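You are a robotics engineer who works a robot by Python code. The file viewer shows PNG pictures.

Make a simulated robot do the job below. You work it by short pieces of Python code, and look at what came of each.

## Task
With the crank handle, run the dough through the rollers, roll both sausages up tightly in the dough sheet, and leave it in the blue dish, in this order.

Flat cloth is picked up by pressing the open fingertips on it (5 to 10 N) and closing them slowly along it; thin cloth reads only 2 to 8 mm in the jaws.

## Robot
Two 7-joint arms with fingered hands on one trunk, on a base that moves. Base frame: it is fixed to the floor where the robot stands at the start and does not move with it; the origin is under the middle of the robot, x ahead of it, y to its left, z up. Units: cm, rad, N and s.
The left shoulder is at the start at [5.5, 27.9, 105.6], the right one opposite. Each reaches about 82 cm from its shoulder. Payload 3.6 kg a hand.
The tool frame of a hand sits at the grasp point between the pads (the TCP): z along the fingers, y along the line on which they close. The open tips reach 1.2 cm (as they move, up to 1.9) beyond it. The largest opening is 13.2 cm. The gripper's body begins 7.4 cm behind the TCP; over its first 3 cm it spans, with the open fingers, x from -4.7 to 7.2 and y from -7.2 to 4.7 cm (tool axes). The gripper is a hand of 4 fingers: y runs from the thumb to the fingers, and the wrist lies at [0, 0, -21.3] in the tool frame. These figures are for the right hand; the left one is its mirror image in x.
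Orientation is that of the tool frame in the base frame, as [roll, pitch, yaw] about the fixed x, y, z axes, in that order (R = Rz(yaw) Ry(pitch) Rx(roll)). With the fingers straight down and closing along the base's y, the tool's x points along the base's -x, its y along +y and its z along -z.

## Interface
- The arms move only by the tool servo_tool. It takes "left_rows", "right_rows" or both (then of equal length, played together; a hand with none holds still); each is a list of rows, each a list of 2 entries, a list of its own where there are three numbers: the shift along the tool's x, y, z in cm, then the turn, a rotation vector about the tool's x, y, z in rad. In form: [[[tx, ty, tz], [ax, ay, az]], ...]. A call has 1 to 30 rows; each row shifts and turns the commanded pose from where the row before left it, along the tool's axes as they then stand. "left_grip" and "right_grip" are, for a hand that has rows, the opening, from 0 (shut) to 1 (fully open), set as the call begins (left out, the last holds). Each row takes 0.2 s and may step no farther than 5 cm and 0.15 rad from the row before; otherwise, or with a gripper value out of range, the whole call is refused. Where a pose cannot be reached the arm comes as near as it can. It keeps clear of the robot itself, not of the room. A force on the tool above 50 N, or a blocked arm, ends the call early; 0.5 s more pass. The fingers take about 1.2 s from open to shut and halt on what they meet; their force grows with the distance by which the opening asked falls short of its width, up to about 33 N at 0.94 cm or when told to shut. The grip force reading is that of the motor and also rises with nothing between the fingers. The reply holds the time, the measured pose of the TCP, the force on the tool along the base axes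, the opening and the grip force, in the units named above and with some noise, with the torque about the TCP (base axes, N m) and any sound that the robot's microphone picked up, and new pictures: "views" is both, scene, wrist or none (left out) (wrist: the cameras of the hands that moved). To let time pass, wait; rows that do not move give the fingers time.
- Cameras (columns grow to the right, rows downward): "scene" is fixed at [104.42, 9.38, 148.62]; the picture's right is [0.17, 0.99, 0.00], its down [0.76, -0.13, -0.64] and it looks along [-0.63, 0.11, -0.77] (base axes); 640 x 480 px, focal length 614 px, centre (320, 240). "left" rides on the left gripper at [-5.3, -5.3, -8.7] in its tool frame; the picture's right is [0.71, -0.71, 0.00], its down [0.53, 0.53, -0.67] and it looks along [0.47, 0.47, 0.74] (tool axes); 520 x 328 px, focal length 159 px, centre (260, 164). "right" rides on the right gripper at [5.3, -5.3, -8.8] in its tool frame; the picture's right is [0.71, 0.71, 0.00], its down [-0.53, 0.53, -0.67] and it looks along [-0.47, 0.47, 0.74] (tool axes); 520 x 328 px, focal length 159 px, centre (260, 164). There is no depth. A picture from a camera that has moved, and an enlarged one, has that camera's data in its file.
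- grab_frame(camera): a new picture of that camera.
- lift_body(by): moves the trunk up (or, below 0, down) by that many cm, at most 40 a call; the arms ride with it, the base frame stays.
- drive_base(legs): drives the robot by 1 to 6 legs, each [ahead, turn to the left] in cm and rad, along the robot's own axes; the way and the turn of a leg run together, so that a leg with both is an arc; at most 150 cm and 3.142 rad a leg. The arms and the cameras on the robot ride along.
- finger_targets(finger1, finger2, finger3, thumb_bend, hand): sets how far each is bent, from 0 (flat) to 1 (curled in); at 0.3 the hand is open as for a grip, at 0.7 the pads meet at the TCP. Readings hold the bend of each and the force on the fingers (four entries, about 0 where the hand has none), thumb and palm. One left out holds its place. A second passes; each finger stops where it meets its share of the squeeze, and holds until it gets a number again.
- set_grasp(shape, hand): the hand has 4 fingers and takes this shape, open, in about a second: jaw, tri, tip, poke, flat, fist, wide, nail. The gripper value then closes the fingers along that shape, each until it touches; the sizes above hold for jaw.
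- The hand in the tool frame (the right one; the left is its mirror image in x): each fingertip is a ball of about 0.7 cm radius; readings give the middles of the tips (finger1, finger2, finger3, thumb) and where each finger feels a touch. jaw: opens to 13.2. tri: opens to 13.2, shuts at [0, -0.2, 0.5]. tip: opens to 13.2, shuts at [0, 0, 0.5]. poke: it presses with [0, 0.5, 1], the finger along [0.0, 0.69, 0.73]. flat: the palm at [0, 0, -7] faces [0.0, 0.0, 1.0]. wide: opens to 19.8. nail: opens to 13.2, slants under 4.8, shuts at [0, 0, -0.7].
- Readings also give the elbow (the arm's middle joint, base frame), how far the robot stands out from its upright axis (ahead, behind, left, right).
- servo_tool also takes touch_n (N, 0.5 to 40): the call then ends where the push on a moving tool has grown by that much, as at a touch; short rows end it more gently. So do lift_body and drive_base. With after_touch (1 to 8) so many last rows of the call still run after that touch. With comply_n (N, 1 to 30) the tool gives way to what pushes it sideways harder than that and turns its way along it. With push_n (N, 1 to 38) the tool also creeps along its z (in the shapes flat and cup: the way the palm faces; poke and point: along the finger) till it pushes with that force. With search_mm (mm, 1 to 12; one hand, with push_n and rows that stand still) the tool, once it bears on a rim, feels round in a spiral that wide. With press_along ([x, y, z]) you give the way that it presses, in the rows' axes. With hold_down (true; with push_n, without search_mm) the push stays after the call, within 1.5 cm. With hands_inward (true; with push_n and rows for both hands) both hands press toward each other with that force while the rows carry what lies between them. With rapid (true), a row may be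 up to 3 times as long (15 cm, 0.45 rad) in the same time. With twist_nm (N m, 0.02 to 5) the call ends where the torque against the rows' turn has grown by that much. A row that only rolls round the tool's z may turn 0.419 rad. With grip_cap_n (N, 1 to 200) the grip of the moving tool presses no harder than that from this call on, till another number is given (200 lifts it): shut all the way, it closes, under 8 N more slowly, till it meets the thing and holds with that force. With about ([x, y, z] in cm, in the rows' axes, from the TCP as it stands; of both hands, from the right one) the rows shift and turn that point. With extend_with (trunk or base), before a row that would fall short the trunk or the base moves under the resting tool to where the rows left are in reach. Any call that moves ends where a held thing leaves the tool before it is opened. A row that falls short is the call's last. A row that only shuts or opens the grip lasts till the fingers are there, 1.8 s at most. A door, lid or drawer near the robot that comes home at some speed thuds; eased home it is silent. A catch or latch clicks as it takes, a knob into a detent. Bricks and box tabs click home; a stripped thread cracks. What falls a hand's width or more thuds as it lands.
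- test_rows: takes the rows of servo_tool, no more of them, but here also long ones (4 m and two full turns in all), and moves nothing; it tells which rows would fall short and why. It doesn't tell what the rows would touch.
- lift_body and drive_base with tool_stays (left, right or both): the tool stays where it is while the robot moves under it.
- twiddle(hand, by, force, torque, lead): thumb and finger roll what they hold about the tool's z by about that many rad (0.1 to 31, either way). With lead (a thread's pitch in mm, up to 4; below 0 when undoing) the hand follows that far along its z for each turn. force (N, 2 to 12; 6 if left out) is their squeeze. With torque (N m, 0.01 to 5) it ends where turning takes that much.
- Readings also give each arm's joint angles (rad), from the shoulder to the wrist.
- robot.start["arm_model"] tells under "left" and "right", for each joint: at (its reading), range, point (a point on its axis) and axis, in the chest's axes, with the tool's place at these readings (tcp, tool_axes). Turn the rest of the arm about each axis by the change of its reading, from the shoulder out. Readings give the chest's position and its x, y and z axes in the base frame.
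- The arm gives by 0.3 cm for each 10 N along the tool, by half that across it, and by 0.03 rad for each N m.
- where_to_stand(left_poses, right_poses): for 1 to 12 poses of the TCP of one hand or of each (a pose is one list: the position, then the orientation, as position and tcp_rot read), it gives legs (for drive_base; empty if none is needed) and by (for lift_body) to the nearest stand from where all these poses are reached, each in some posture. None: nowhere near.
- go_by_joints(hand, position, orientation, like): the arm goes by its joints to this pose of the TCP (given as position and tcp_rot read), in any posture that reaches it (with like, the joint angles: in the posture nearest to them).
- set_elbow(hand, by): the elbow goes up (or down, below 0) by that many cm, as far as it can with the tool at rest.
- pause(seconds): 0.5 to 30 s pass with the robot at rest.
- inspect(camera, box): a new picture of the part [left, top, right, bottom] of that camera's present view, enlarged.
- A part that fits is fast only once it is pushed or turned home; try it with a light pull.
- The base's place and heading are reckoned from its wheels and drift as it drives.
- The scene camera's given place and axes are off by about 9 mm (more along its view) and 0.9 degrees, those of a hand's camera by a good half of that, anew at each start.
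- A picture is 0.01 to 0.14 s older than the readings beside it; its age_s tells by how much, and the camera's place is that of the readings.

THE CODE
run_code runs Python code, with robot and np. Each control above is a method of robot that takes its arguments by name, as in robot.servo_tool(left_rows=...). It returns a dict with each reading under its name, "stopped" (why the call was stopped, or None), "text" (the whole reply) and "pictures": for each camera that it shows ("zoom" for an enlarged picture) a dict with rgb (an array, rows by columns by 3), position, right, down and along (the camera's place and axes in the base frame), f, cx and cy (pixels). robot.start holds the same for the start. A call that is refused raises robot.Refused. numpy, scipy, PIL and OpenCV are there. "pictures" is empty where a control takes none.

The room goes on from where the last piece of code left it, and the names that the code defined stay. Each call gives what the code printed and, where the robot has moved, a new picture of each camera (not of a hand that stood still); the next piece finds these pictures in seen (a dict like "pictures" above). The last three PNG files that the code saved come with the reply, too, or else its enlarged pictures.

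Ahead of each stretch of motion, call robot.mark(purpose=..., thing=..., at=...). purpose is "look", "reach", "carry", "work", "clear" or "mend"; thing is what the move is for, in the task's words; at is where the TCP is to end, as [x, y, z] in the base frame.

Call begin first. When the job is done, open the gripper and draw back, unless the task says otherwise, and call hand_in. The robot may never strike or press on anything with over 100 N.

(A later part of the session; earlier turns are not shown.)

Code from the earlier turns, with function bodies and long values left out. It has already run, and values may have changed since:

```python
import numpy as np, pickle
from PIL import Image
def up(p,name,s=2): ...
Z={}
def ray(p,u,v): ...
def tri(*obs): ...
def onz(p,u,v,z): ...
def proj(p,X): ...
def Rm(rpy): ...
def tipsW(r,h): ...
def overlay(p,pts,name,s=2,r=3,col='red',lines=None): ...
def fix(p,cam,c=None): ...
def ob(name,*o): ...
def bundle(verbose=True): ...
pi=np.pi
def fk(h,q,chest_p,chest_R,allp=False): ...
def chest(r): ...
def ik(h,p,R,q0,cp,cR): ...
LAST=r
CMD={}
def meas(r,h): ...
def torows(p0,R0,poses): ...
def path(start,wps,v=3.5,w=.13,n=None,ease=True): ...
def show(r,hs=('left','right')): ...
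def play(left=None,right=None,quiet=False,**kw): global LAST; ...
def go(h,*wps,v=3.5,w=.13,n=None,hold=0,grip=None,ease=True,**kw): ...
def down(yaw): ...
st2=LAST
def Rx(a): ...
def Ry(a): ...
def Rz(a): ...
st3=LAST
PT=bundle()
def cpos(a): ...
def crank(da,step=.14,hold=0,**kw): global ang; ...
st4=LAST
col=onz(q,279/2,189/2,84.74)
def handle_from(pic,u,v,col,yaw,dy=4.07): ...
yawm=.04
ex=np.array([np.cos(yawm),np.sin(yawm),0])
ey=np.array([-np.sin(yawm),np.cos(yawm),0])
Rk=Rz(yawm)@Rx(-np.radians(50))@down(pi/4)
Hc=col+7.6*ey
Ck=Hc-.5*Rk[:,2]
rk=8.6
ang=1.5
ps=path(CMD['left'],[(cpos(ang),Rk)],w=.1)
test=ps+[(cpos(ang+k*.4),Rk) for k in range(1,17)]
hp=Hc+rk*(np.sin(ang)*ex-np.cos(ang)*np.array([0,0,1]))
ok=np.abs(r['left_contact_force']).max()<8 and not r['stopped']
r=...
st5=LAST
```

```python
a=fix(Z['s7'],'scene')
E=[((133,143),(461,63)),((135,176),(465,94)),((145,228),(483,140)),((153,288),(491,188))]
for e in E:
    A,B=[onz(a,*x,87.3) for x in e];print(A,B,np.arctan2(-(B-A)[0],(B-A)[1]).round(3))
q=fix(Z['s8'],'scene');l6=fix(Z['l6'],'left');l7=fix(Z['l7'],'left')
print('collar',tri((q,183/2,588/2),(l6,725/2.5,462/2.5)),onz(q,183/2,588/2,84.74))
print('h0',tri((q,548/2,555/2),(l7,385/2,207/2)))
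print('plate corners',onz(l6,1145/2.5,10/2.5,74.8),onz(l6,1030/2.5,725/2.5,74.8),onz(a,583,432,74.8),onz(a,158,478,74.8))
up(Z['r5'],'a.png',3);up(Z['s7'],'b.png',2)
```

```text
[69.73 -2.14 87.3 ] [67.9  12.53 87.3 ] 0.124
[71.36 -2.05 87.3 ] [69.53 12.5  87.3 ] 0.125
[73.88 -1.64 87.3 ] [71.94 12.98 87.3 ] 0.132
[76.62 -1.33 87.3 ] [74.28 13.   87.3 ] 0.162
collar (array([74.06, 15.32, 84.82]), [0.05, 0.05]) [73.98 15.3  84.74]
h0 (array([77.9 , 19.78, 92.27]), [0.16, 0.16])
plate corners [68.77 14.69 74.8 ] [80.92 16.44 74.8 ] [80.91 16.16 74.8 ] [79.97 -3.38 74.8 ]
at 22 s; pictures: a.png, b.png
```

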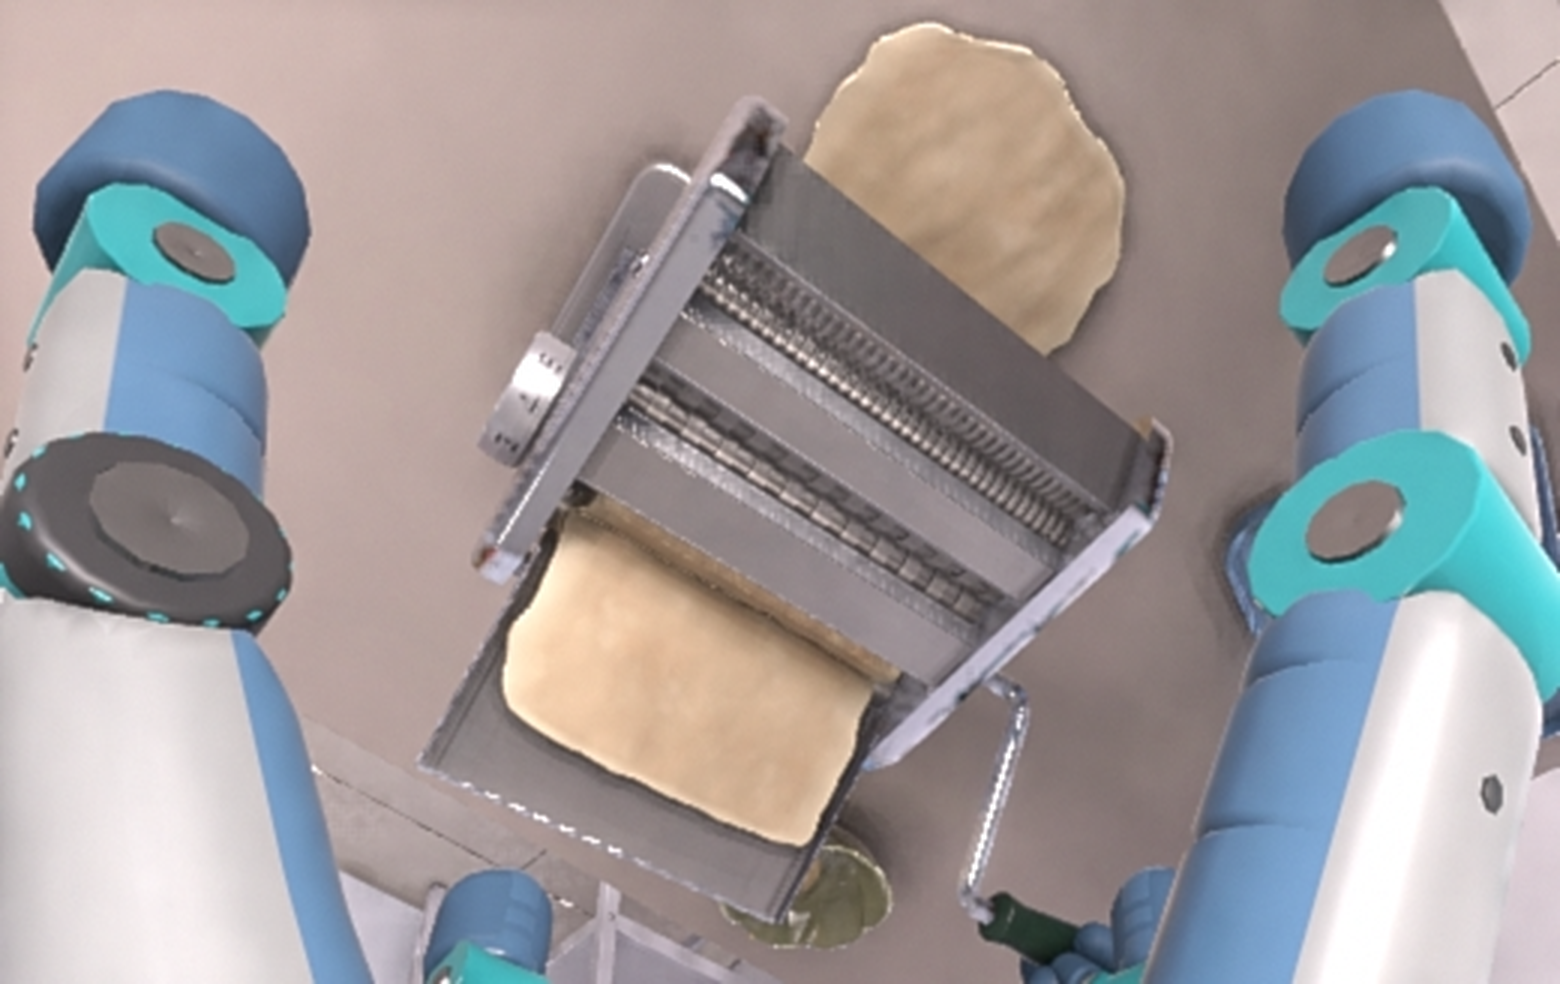

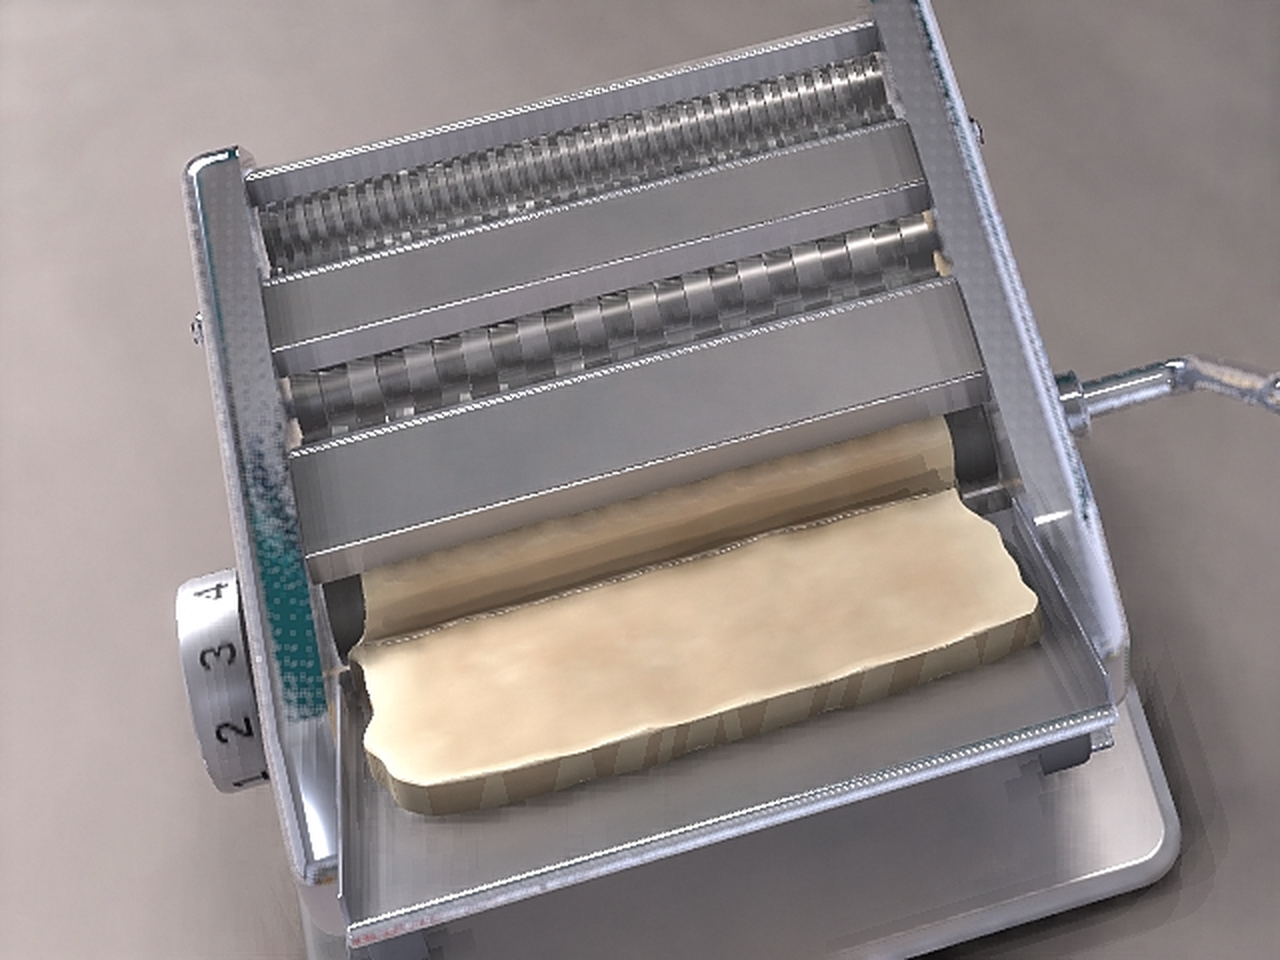

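```python
yawm=.135;ex=np.array([np.cos(yawm),np.sin(yawm),0]);ey=np.array([-np.sin(yawm),np.cos(yawm),0])
Rh=Rz(yawm)@Rx(.42)@down(3*pi/4)
CMD['right']=meas(LAST,'right')
ps=path(CMD['right'],[([72.8,4.2,94],Rh),([74.25,5.2,89.6],Rh)],v=3)
print(robot.test_rows(right_rows=torows(*CMD['right'],ps))['text'])
robot.mark(purpose='reach',thing='pasta machine (to hold it steady)',at=[74.25,5.2,88.7])
r=play(right=ps,right_grip=.02)
print(tipsW(r,'right').round(2),r['right_joint angles'])
dn=[float(x) for x in Rh.T@np.array([0,0,-1.])]
r=play(right=[CMD['right']]*6,push_n=28,press_along=dn,hold_down=True)
print(tipsW(r,'right').round(2));show(r,['left'])
```

```text
every row is in reach
right fingertips at the last pose, as now bent (base frame): [[68.4, 9.3, 91.5], [78.5, 10.6, 91.5], [79.8, 1.4, 87.4], [69.6, 0.0, 87.4]]
t 24.3 stopped: None
  right [74.27, 5.11, 89.93] [2.839, -0.296, 2.534] F [0.4, -0.5, 2.7] T [-0.14, 0.09, 0.08] w 7.88 gf 0.1 ff [0.0, 0.0, 0.1, 0.0, 3.2, 0.0]
   | right joints allow a turn about the tool's z of: [2.793, -3.142]
[[70.65  7.85 90.71]
 [77.04  8.61 90.67]
 [77.81  2.92 88.06]
 [71.39  1.78 88.1 ]] [1.555, 0.375, -1.044, 1.171, 1.667, -1.407, 0.157]
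t 26.0 stopped: None
  right [74.14, 4.91, 88.34] [2.845, -0.291, 2.539] F [-0.6, -4.2, 27.9] T [-0.67, 0.24, 0.16] w 4.06 gf 0.1 ff [0.0, 0.1, 1.0, 0.1, 24.6, 0.1]
   | right joints allow a turn about the tool's z of: [2.793, -3.142]
[[72.7   6.05 88.29]
 [75.13  6.41 88.23]
 [76.7   3.32 86.86]
 [72.25  2.73 86.98]]
t 26.0 stopped: None
  left [76.97, 23.47, 93.88] [2.427, 0.558, 0.612] F [7.4, 4.3, 5.1] T [0.15, -0.42, -0.06] w 2.05 gf 25.5 ff [0.0, 0.0, 39.8, 0.0, 28.2, 0.1]
   | right joints allow a turn about the tool's z of: [2.793, -3.142]
at 26 s; pictures: scene, right
```

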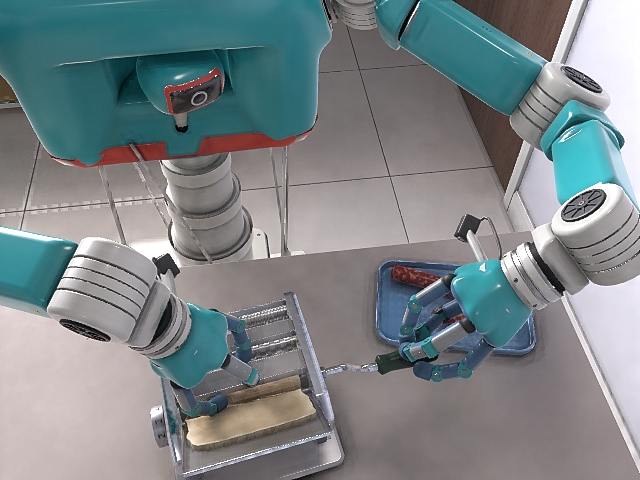

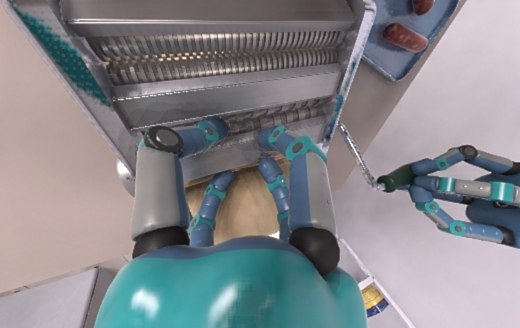

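```python
robot.mark(purpose='mend',thing='pasta machine (to hold it steady)',at=[74.25,5.2,88.7])
r=go('right',([74.25,5.2,90.6],Rh),n=3,hold=4,grip=0.0)
print(tipsW(r,'right').round(2))
if r['right_grip_width']<1.0 or np.abs(np.array(r['right_fingertips'])[:,:2]).max()<1.0:
    r=play(right=[CMD['right']]*6,push_n=28,press_along=dn,hold_down=True)
    print(tipsW(r,'right').round(2));show(r,['left'])
Z['r6']=robot.inspect(camera='right',box=[150,70,370,210])['pictures']['zoom']
```

```text
t 27.9 stopped: None
  right [74.39, 5.44, 89.44] [2.837, -0.295, 2.53] F [-0.9, -1.0, 2.1] T [-0.01, 0.05, 0.01] w 1.68 gf 0.2 ff [0.0, 0.0, 1.7, 0.0, 2.8, 0.0]
   | right joints allow a turn about the tool's z of: [2.793, -3.142]
[[74.38  5.59 89.01]
 [74.92  6.42 89.04]
 [75.97  4.51 88.41]
 [72.9   4.07 88.27]]
at 28 s; pictures: scene, right, 054_zoom.png
```

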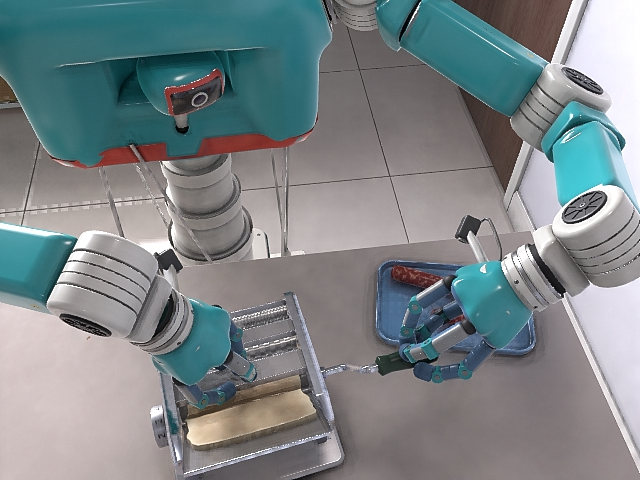

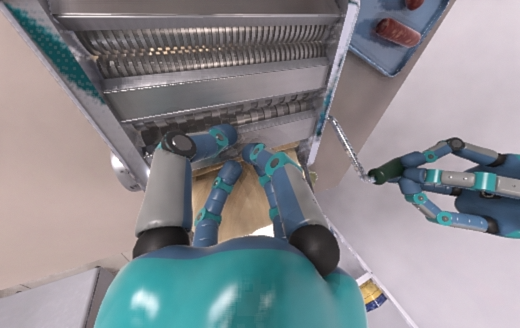

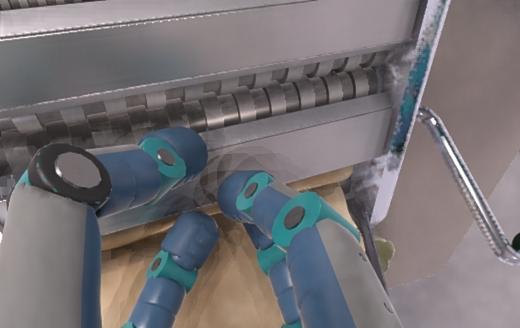

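```python
CMD['right']=meas(LAST,'right')
r=go('right',([74.25,5.3,90.2],Rh),n=2,hold=3,grip=0.0)
print(tipsW(r,'right').round(2))
if np.abs(np.array(r['right_fingertips'])[:,:2]).max()<1.0:
    r=play(right=[CMD['right']]*6,push_n=28,press_along=dn,hold_down=True)
    print(tipsW(r,'right').round(2));show(r,['left'])
Z['r6']=robot.inspect(camera='right',box=[150,70,370,210])['pictures']['zoom']
```

```text
t 30.2 stopped: None
  right [74.12, 5.37, 90.21] [2.826, -0.29, 2.536] F [-0.1, -0.3, 0.5] T [0.0, -0.02, 0.02] w 0.12 gf 32.9 ff [0.1, 0.0, 0.0, 0.0, 0.1, 0.0]
   | right joints allow a turn about the tool's z of: [2.793, -3.142]
[[74.3   5.3  89.96]
 [74.44  6.12 89.77]
 [74.71  4.93 90.07]
 [73.7   5.11 89.46]]
t 31.9 stopped: None
  right [74.05, 5.14, 89.11] [2.813, -0.293, 2.538] F [-0.3, -3.5, 26.6] T [-0.08, 0.12, -0.02] w 0.2 gf 0.0 ff [0.0, 0.0, 0.1, 0.1, 0.0, 0.0]
   | right joints allow a turn about the tool's z of: [2.793, -3.142]
[[74.23  5.07 88.86]
 [74.38  5.9  88.68]
 [74.64  4.7  88.97]
 [73.61  4.83 88.47]]
t 31.9 stopped: None
  left [76.9, 23.56, 93.92] [2.429, 0.557, 0.612] F [9.2, 5.7, 5.0] T [0.16, -0.41, -0.06] w 2.05 gf 25.4 ff [0.0, 0.0, 39.5, 0.0, 27.6, 0.0]
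   | right joints allow a turn about the tool's z of: [2.793, -3.142]
at 32 s; pictures: scene, right, 058_zoom.png
```

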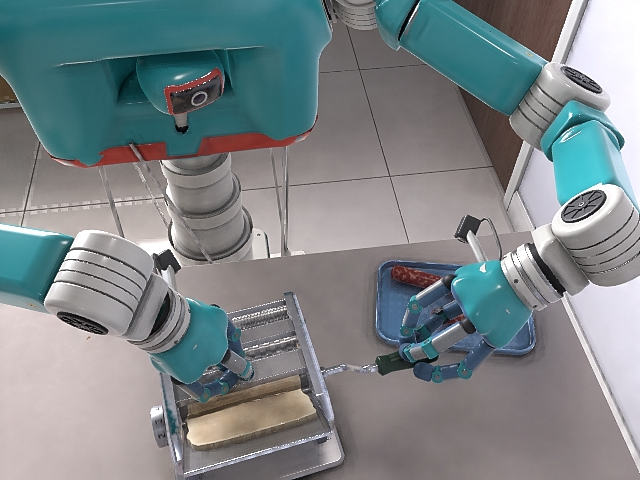

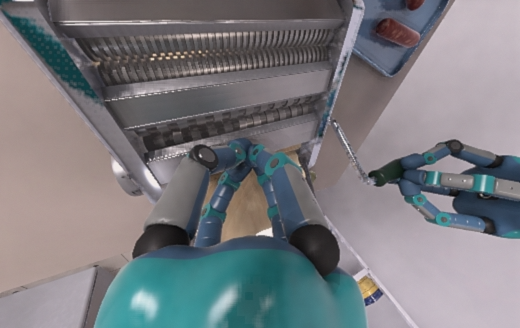

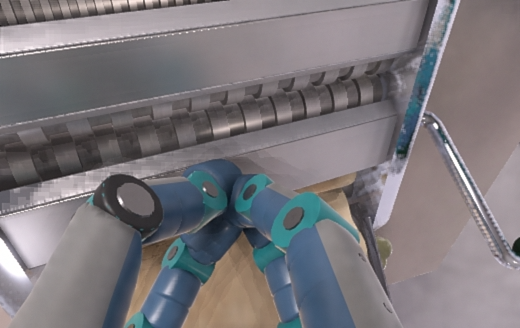

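```python
col=np.array([74.04,15.32,84.78])
Rk=Rz(yawm)@Rx(-np.radians(50))@down(pi/4)
Hc=col+7.5*ey;Ck=Hc-.5*Rk[:,2];rk=8.6;ang=2.62
robot.mark(purpose='mend',thing='crank handle',at=list(cpos(ang)))
r=go('left',(cpos(ang),Rk),n=4,hold=1,grip=.28)
print(tipsW(r,'left').round(2))
z=robot.inspect(camera='left',box=[130,60,390,230])['pictures']['zoom']
hp=Hc+rk*(np.sin(ang)*ex-np.cos(ang)*np.array([0,0,1]))
overlay(fix(z,'left'),list(tipsW(r,'left'))+[hp],'a.png',2,lines=[[hp-3.43*ey,hp+3.3*ey]])
r=play(left=[CMD['left']]*3,left_grip=.165,grip_cap_n=200)
print(tipsW(r,'left').round(2),np.array(r['left_fingertips']));show(r,['right'])
```

```text
t 34.1 stopped: None
  left [77.28, 23.67, 92.51] [2.439, 0.575, 0.703] F [0.0, -0.2, -0.6] T [-0.02, 0.03, -0.06] w 3.77 gf 0.0 ff [0.0, 0.1, 0.0, 0.0, 0.1, 0.0]
   | left joints allow a turn about the tool's z of: [2.793, -3.316]
[[75.76 21.86 93.53]
 [79.22 22.32 93.55]
 [78.9  24.71 90.86]
 [75.37 24.16 90.79]]
t 35.5 stopped: None
  left [77.23, 23.61, 92.46] [2.434, 0.577, 0.7] F [2.2, -1.1, -0.2] T [-0.17, -0.02, 0.01] w 2.54 gf 13.5 ff [9.7, 11.4, 10.1, 0.0, 7.9, 0.0]
   | left joints allow a turn about the tool's z of: [2.793, -3.316]
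[[76.27 22.48 93.13]
 [78.65 22.7  93.1 ]
 [78.38 24.11 91.15]
 [75.96 23.88 91.36]] [[-1.59  0.03  0.34]
 [ 0.07  1.75  0.43]
 [ 1.72 -0.01  0.57]
 [-0.07 -1.66  0.37]]
t 35.5 stopped: None
  right [74.05, 5.11, 89.15] [2.811, -0.291, 2.538] F [0.0, -3.0, 27.0] T [-0.08, 0.05, -0.02] w 0.02 gf 33.1 ff [0.0, 0.1, 0.1, 0.1, 0.0, 0.1]
   | left joints allow a turn about the tool's z of: [2.793, -3.316]
at 36 s; pictures: scene, left, a.png
```

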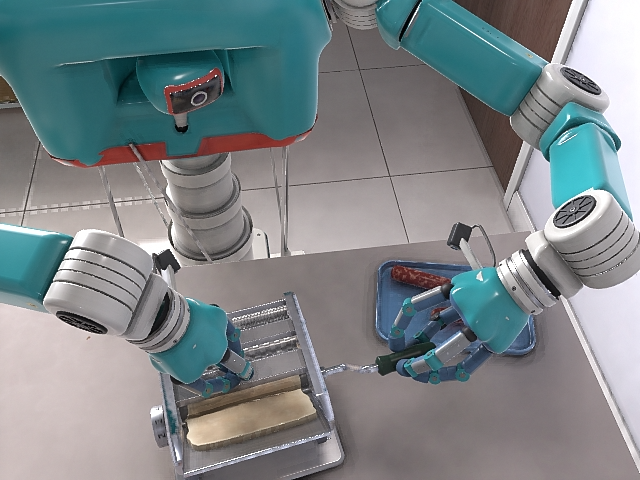

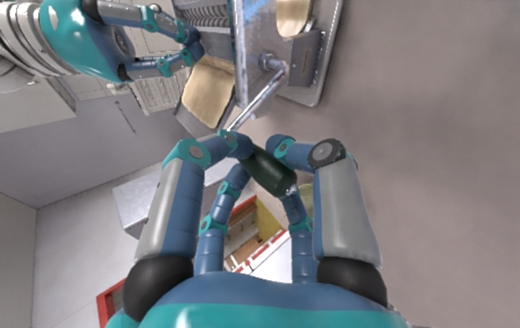

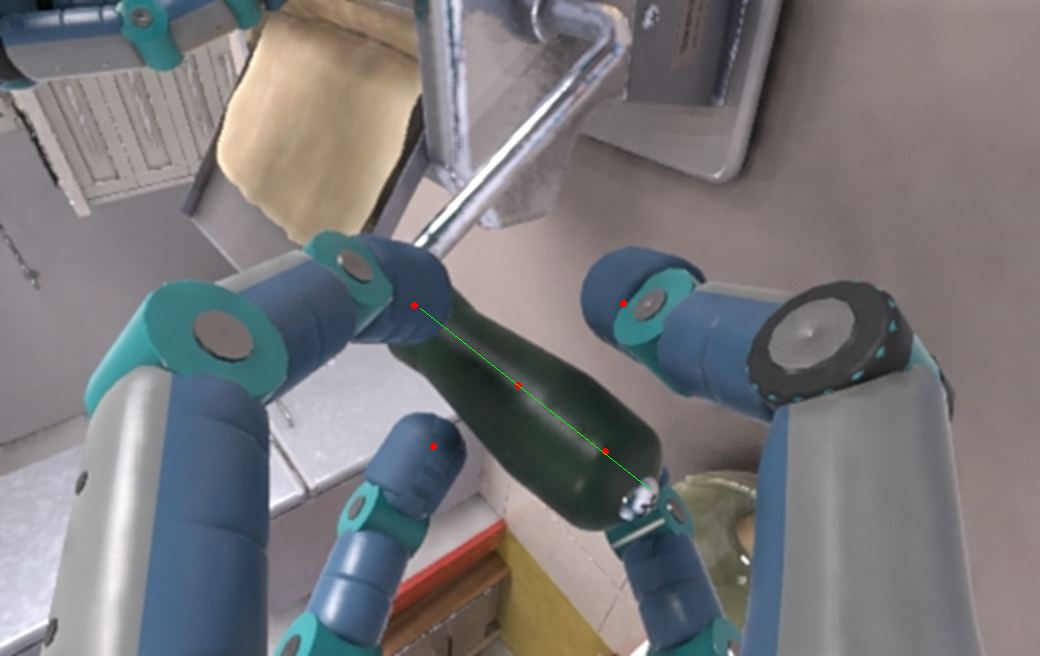

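```python
robot.mark(purpose='work',thing='crank handle',at=list(cpos(4.7)))
r=crank(4.7-ang,step=.18)
print(np.array(r['left_fingertips']));show(r,['right'])
z=robot.inspect(camera='left',box=[150,0,410,164])['pictures']['zoom'];up(z,'a.png',2.5)
Z['r7']=robot.inspect(camera='right',box=[300,0,480,110])['pictures']['zoom']
```

```text
t 38.6 stopped: None
  left [64.25, 21.96, 85.31] [2.431, 0.575, 0.694] F [-2.5, -3.8, 2.2] T [-0.18, -0.23, -0.16] w 2.54 gf 13.7 ff [18.1, 13.4, 5.0, 0.0, 6.0, 0.0]
   | left joints allow a turn about the tool's z of: [2.967, -3.665]
ang 4.7 r 8.81 err [-0.21 -0.01  0.1 ]
[[-1.97  0.04  0.39]
 [ 0.07  1.75  0.43]
 [ 1.19 -0.01  0.22]
 [ 0.01 -1.18  0.24]]
t 38.6 stopped: None
  right [74.04, 5.11, 89.15] [2.81, -0.291, 2.537] F [1.8, -2.7, 27.4] T [-0.08, 0.03, -0.01] w 0.02 gf 33.0 ff [0.1, 0.1, 0.0, 0.0, 0.0, 0.1]
   | left joints allow a turn about the tool's z of: [2.967, -3.665]
at 39 s; pictures: scene, left, a.png
```

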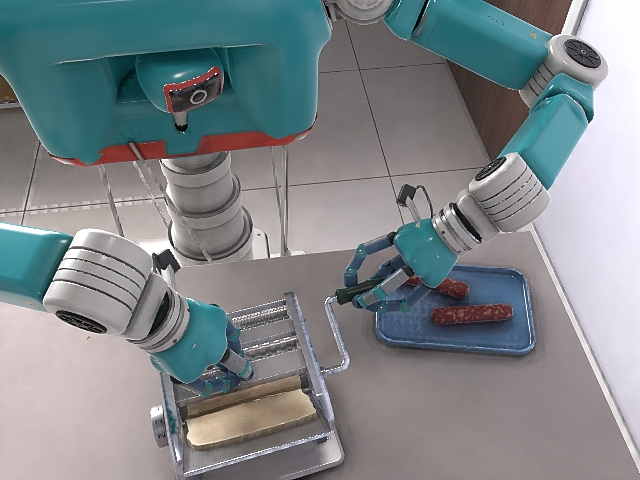

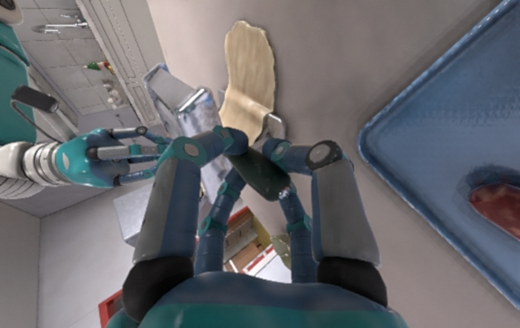

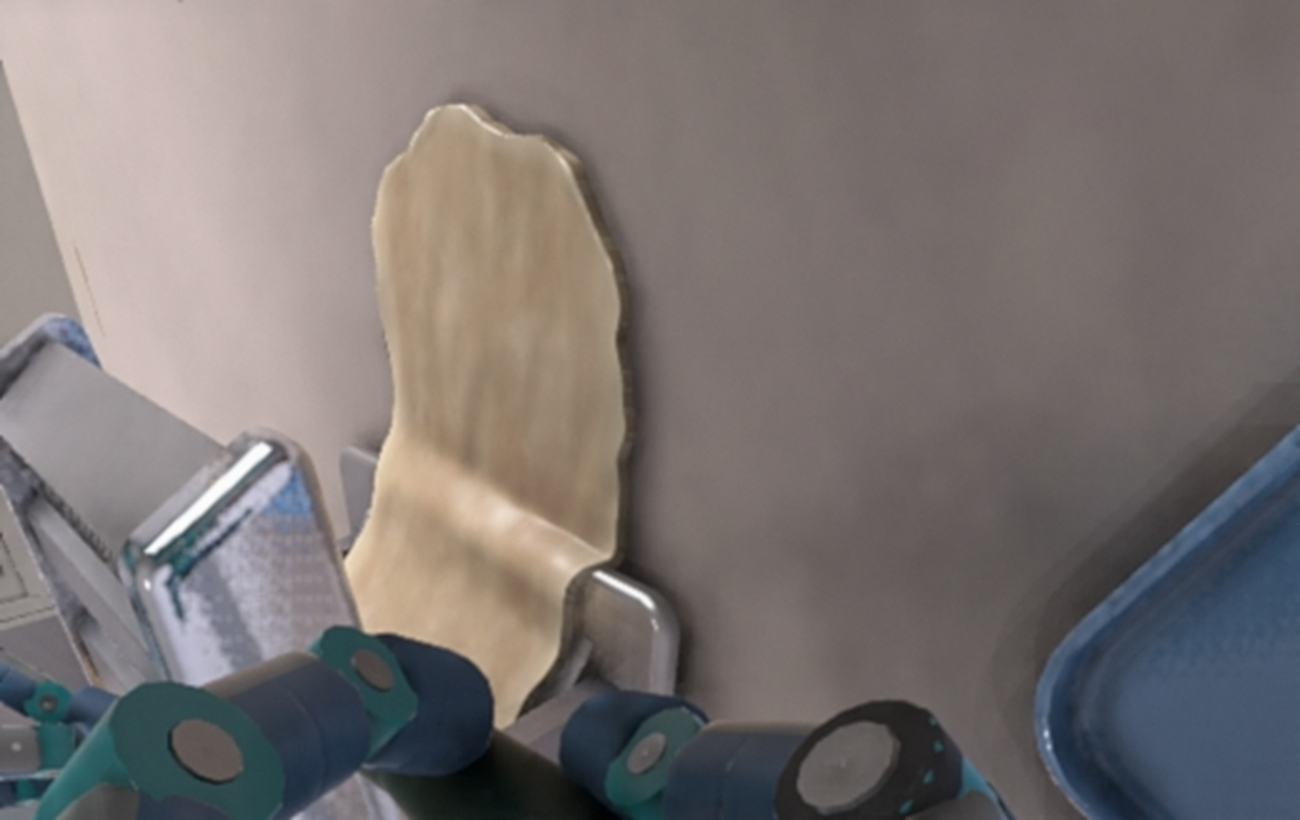

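```python
L6=seen['left'];Z['l8']=z
Z['s9']=robot.inspect(camera='scene',box=[135,295,345,480])['pictures']['zoom']
im=np.vstack([Z[k]['rgb'][170:480] for k in('s2','s7','s9')]);Image.fromarray(im).resize((960,1395),Image.LANCZOS).save('a.png')
l=fix(z,'left');print([onz(l,u/2.5,v/2.5,74.3) for u,v in [(450,105),(500,133),(545,138),(575,160),(620,270),(385,170),(373,230)]])
b=fix(Z['r5'],'right');print([onz(b,u/3,v/3,74.3) for u,v in [(925,25),(965,38),(1030,50),(1125,190),(870,45),(815,125)]])
b=fix(Z['r3'],'right');print([onz(b,u/3,v/3,74.3) for u,v in [(933,42),(975,60),(1030,75),(1117,210),(880,57),(820,135)]])
```

```text
[array([59.13,  3.32, 74.3 ]), array([59.38,  5.61, 74.3 ]), array([59.22,  7.46, 74.3 ]), array([59.45,  8.65, 74.3 ]), array([61.24, 10.64, 74.3 ]), array([61.1 , -0.33, 74.3 ]), array([62.84, -1.36, 74.3 ])]
[array([61.49, -0.3 , 74.3 ]), array([60.76,  0.95, 74.3 ]), array([59.39,  2.8 , 74.3 ]), array([59.69,  8.84, 74.3 ]), array([63.24, -1.2 , 74.3 ]), array([66.4 , -0.85, 74.3 ])]
[array([61.74,  0.25, 74.3 ]), array([61.06,  1.67, 74.3 ]), array([59.98,  3.38, 74.3 ]), array([60.45,  9.22, 74.3 ]), array([63.36, -0.72, 74.3 ]), array([66.63, -0.52, 74.3 ])]
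at 39 s; pictures: a.png
```

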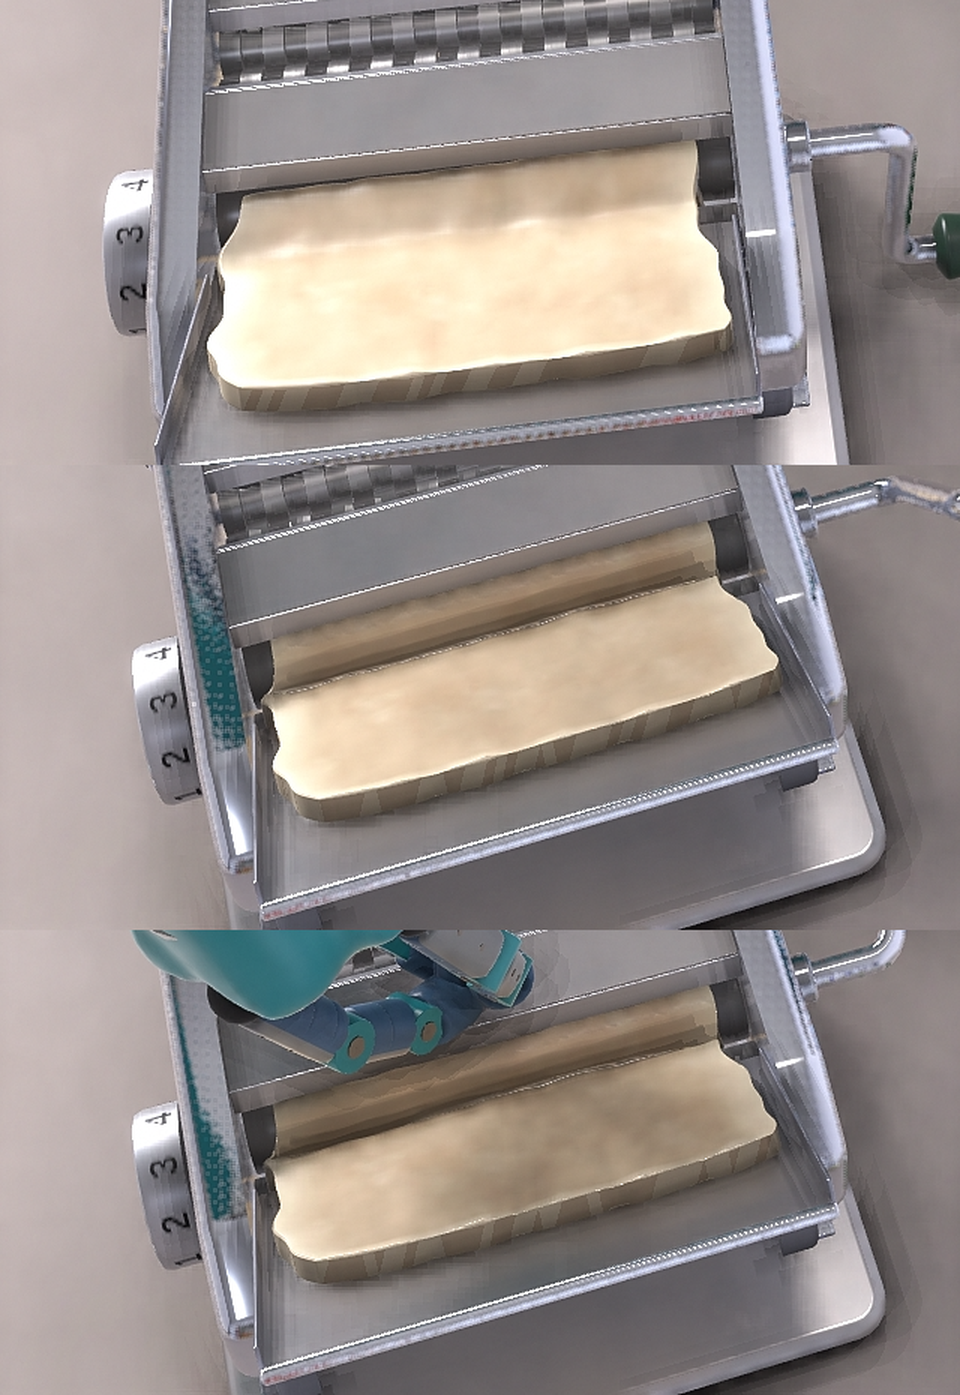

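```python
def mach(X,col=col,yaw=.135):
    d=np.array(X)-col;return np.array([d@[np.cos(yaw),np.sin(yaw),0],d@[-np.sin(yaw),np.cos(yaw),0],d[2]]).round(2)
a=fix(Z['s7'],'scene');b=fix(Z['r5'],'right');l6=fix(Z['l6'],'left')
for n,o in [('kinkR',[(a,362/2,645/2),(b,572/3,512/3),(l6,242/2.5,512/2.5)]),('kinkL',[(a,955/2,490/2),(b,872/3,683/3)]),
            ('rearR',[(a,405/2,782/2),(b,510/3,700/3)]),('rearL',[(a,1035/2,610/2),(b,808/3,843/3)]),
            ('trayR',[(a,350/2,932/2),(b,420/3,765/3)]),('trayL',[(a,1112/2,712/2),(b,780/3,918/3)]),
            ('coverR rear',[(a,308/2,555/2),(l6,180/2.5,435/2.5)]),('coverR front',[(a,292/2,453/2),(l6,152/2.5,315/2.5)])]:
    X,e=tri(*o);print(n,mach(X),e)
c0=np.array([77,14.73,84.74]);print('start rear',mach(PT['dL'],c0,-.035),mach(PT['dR'],c0,-.035))
Z['s10']=robot.inspect(camera='scene',box=[275,355,340,420])['pictures']['zoom']
def M(x,y,z): return col+x*ex+y*ey+np.array([0,0,z])
circ=lambda cx,cz,y,r:[M(cx+r*np.cos(t),y,cz+r*np.sin(t)) for t in np.linspace(0,2*pi,30)]
overlay(fix(Z['s10'],'scene'),[M(0,0,0),M(0,-2.2,0)],'a.png',2,lines=[circ(0,0,-2.2,1.25),circ(0,0,-3.4,1.25)])
z=robot.inspect(camera='right',box=[270,130,350,210])['pictures']['zoom'];up(z,'b.png',2.5)
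z=robot.inspect(camera='scene',box=[145,380,225,460])['pictures']['zoom'];overlay(fix(z,'scene'),[M(0,-19.5,0)],'c.png',2,lines=[circ(0,0,-16.7,1.25)])
```

```text
kinkR [  1.84 -16.     1.83] [0.05, 0.02, 0.05]
kinkL [ 1.88 -3.5   1.61] [0.01, 0.01]
rearR [  6.62 -15.07   6.15] [0.21, 0.21]
rearL [ 6.67 -3.02  6.  ] [0.13, 0.13]
trayR [  9.63 -16.36   7.6 ] [0.13, 0.13]
trayL [ 9.52 -2.32  7.42] [0.19, 0.19]
coverR rear [  0.03 -16.7    2.65] [0.09, 0.09]
coverR front [ -2.37 -16.7    2.55] [0.11, 0.11]
start rear [ 7.48 -3.07  6.71] [  7.57 -15.08   7.01]
at 39 s; pictures: a.png, b.png, c.png
```

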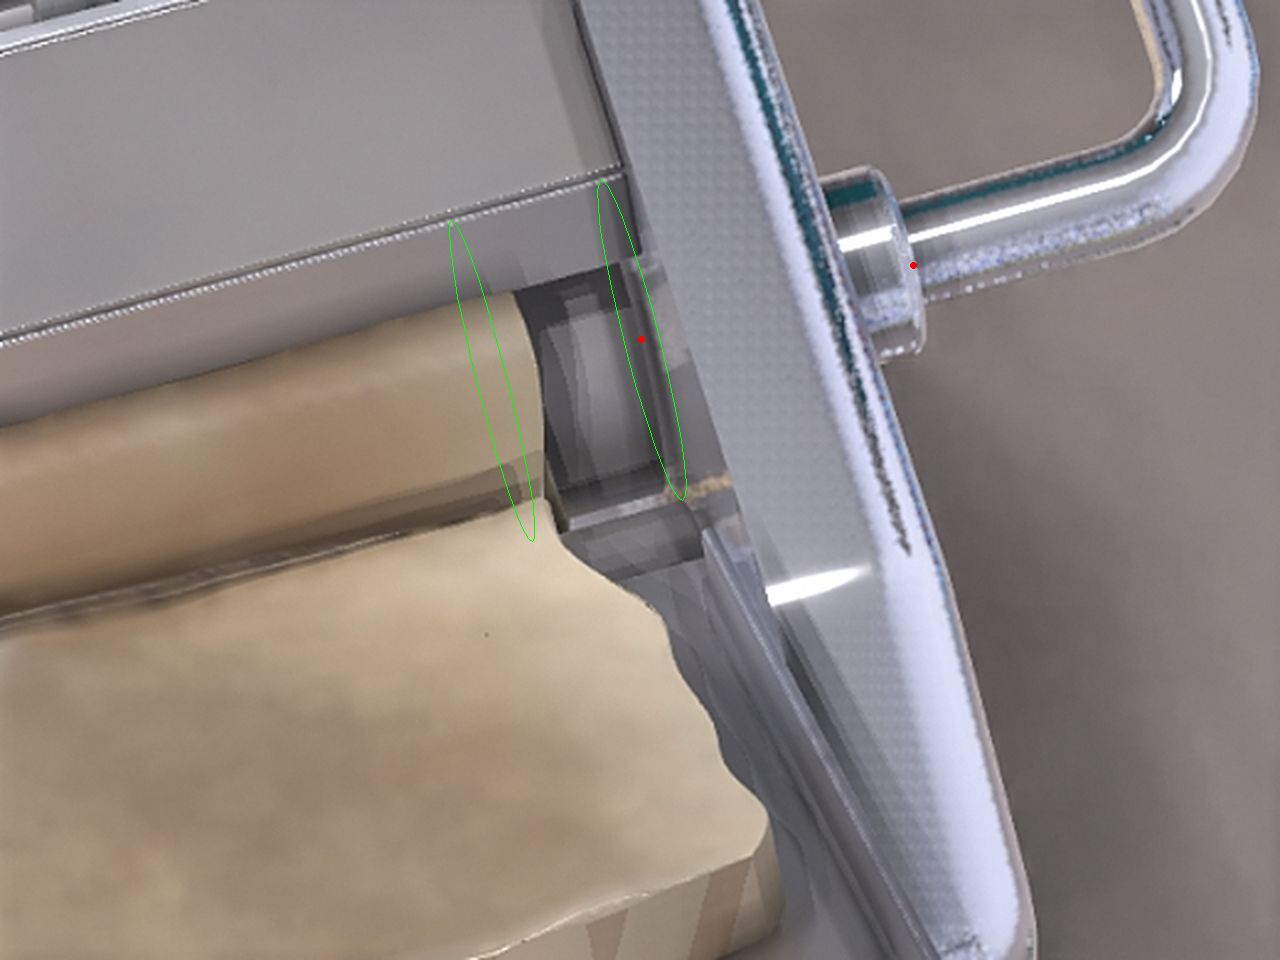

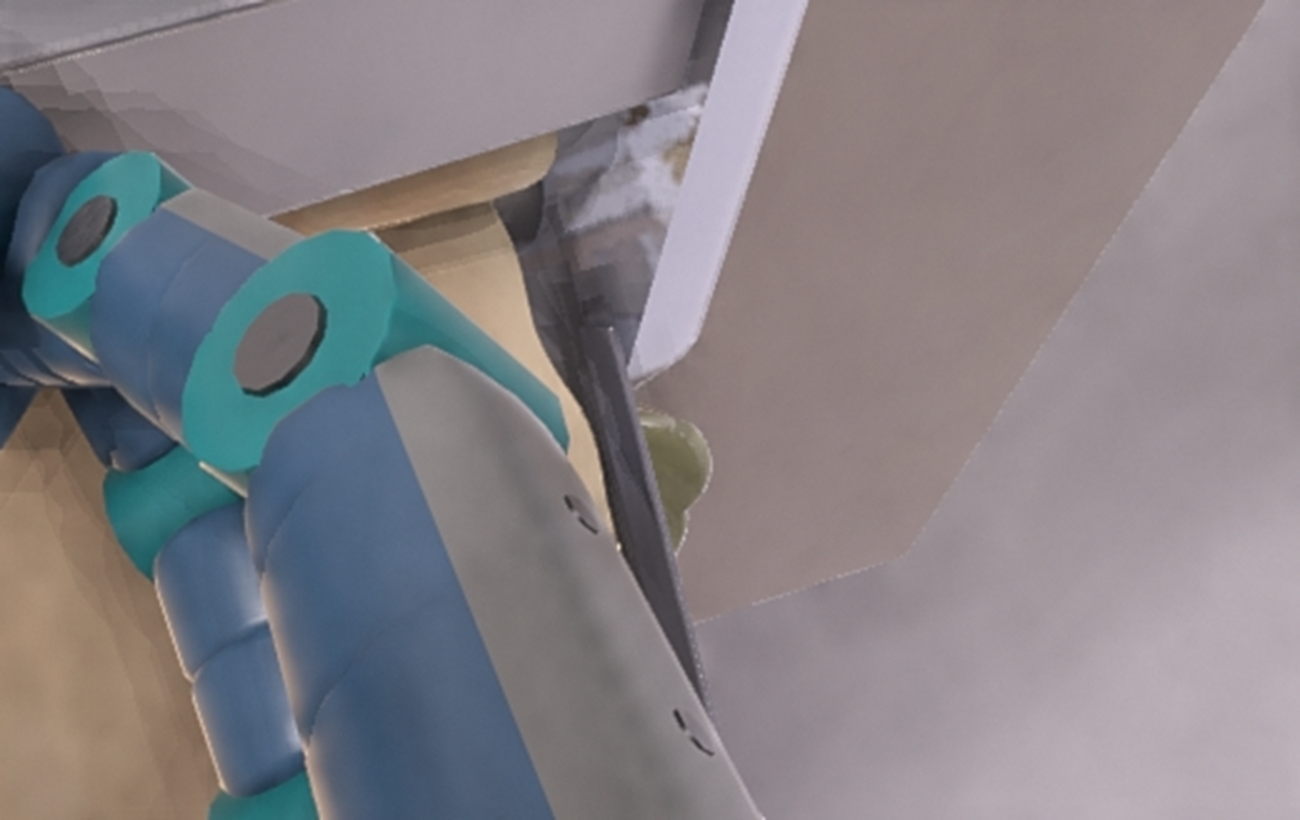

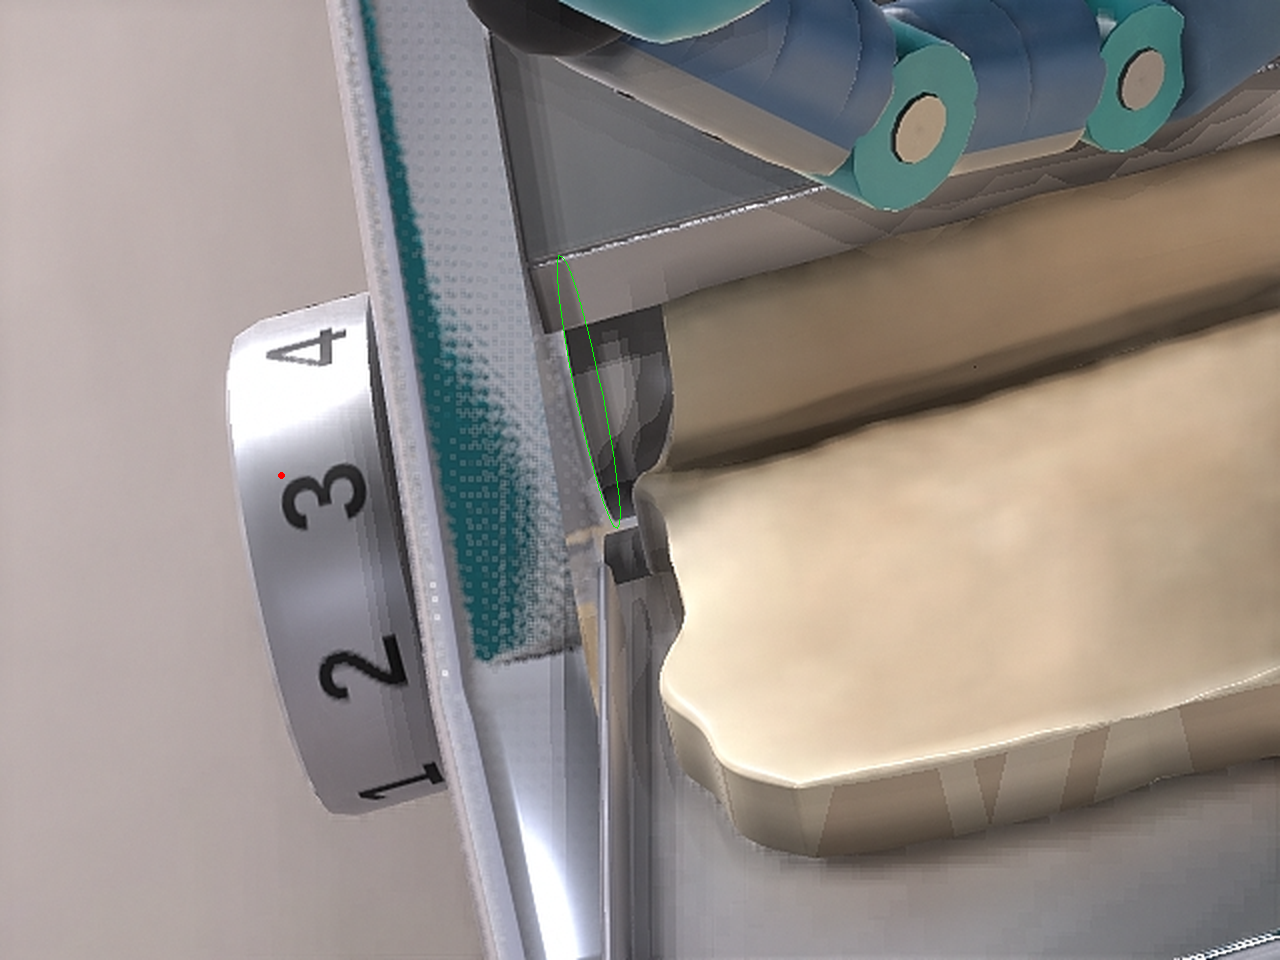

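```python
robot.mark(purpose='work',thing='crank handle',at=list(cpos(1.6)))
r=crank(1.6-ang,step=.2)
print(np.array(r['left_fingertips']));show(r,['right'])
Z['s11']=robot.inspect(camera='scene',box=[135,295,345,480])['pictures']['zoom']
z=robot.inspect(camera='left',box=[100,0,360,164])['pictures']['zoom']
```

```text
t 42.6 stopped: stopped in row 17 (left hand): the held thing left the tool; the commanded pose is now the measured one
  left [81.26, 24.14, 85.56] [2.441, 0.579, 0.7] F [-1.6, 0.1, -1.0] T [-0.02, -0.08, 0.0] w 1.92 gf 13.4 ff [1.7, 0.0, 0.0, 0.0, 0.1, 0.0]
   | left joints allow a turn about the tool's z of: [2.618, -3.491]
   | stopped in row 17 (left hand): the held thing left the tool; the commanded pose is now the measured one
ang 7.91 r 8.35 err [-0.23 -0.15 -0.01]
[[-0.75 -0.01  0.  ]
 [ 0.    0.85  0.11]
 [ 0.46  0.   -0.11]
 [ 0.01 -0.86  0.04]]
t 42.6 stopped: stopped in row 17 (left hand): the held thing left the tool; the commanded pose is now the measured one
  right [74.02, 5.18, 89.14] [2.812, -0.291, 2.539] F [-1.9, -2.9, 28.1] T [-0.09, 0.08, -0.01] w 0.02 gf 33.0 ff [0.0, 0.0, 0.1, 0.1, 0.2, 0.0]
   | left joints allow a turn about the tool's z of: [2.618, -3.491]
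   | stopped in row 17 (left hand): the held thing left the tool; the commanded pose is now the measured one
at 43 s; pictures: scene, left, 073_zoom.png, 074_zoom.png
```

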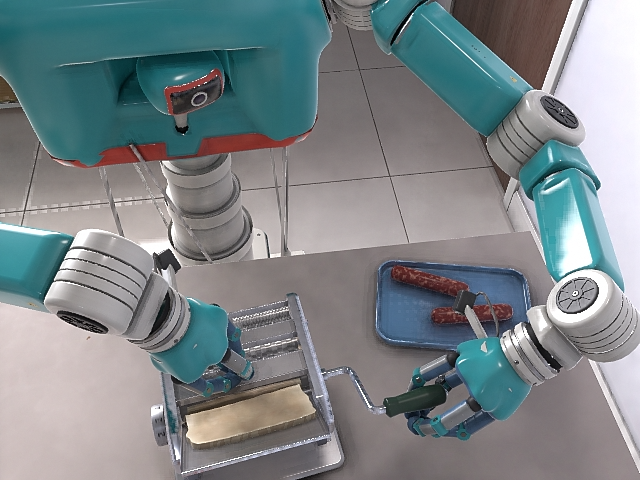

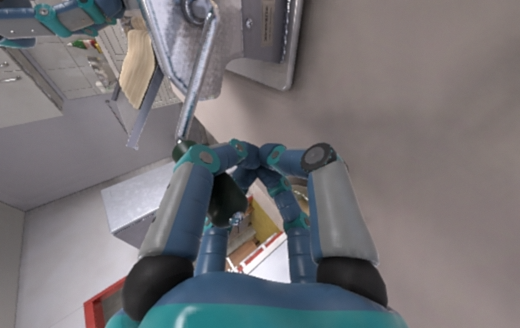

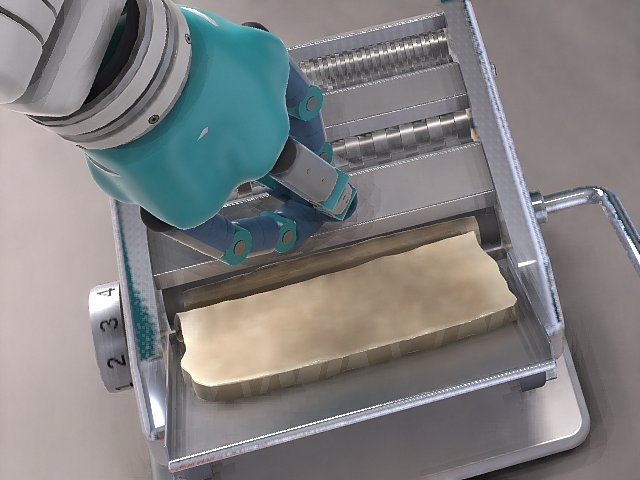

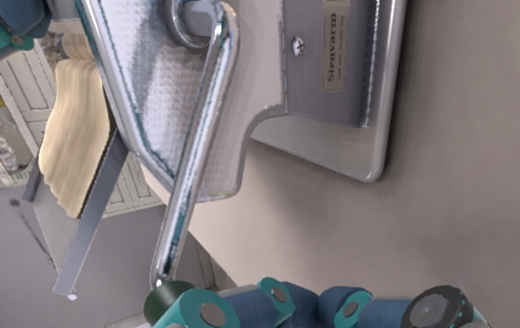

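```python
for s in (st2,st3,st4,st5,LAST): print(s['left_bend'],np.linalg.norm(np.array(s['left_fingertips'])[:,:2],axis=1).round(2))
Z['s12']=robot.inspect(camera='scene',box=[310,350,470,470])['pictures']['zoom']
Z['l9']=robot.inspect(camera='left',box=[130,100,330,240])['pictures']['zoom']
ang=2.05
def hpos(a): return Hc+rk*(np.sin(a)*ex-np.cos(a)*np.array([0,0,1]))
def hline(a): return [col,col+2.7*ey,hpos(a)-4.8*ey,hpos(a)-3.43*ey,hpos(a)+3.3*ey]
overlay(fix(Z['s12'],'scene'),hline(ang),'a.png',2,lines=[hline(ang)])
overlay(fix(Z['l9'],'left'),hline(ang),'b.png',2,lines=[hline(ang)])
```

```text
[0.54, 0.53, 0.53, 0.53] [3.44 3.39 3.53 3.43]
[0.49, 0.49, 0.49, 0.49] [4.08 4.06 4.02 4.07]
[0.74, 0.73, 0.74, 0.67] [0.37 0.41 0.41 0.48]
[0.75, 0.72, 0.6, 0.64] [0.09 0.68 2.35 1.36]
[0.72, 0.71, 0.73, 0.66] [0.75 0.85 0.46 0.86]
at 43 s; pictures: a.png, b.png
```

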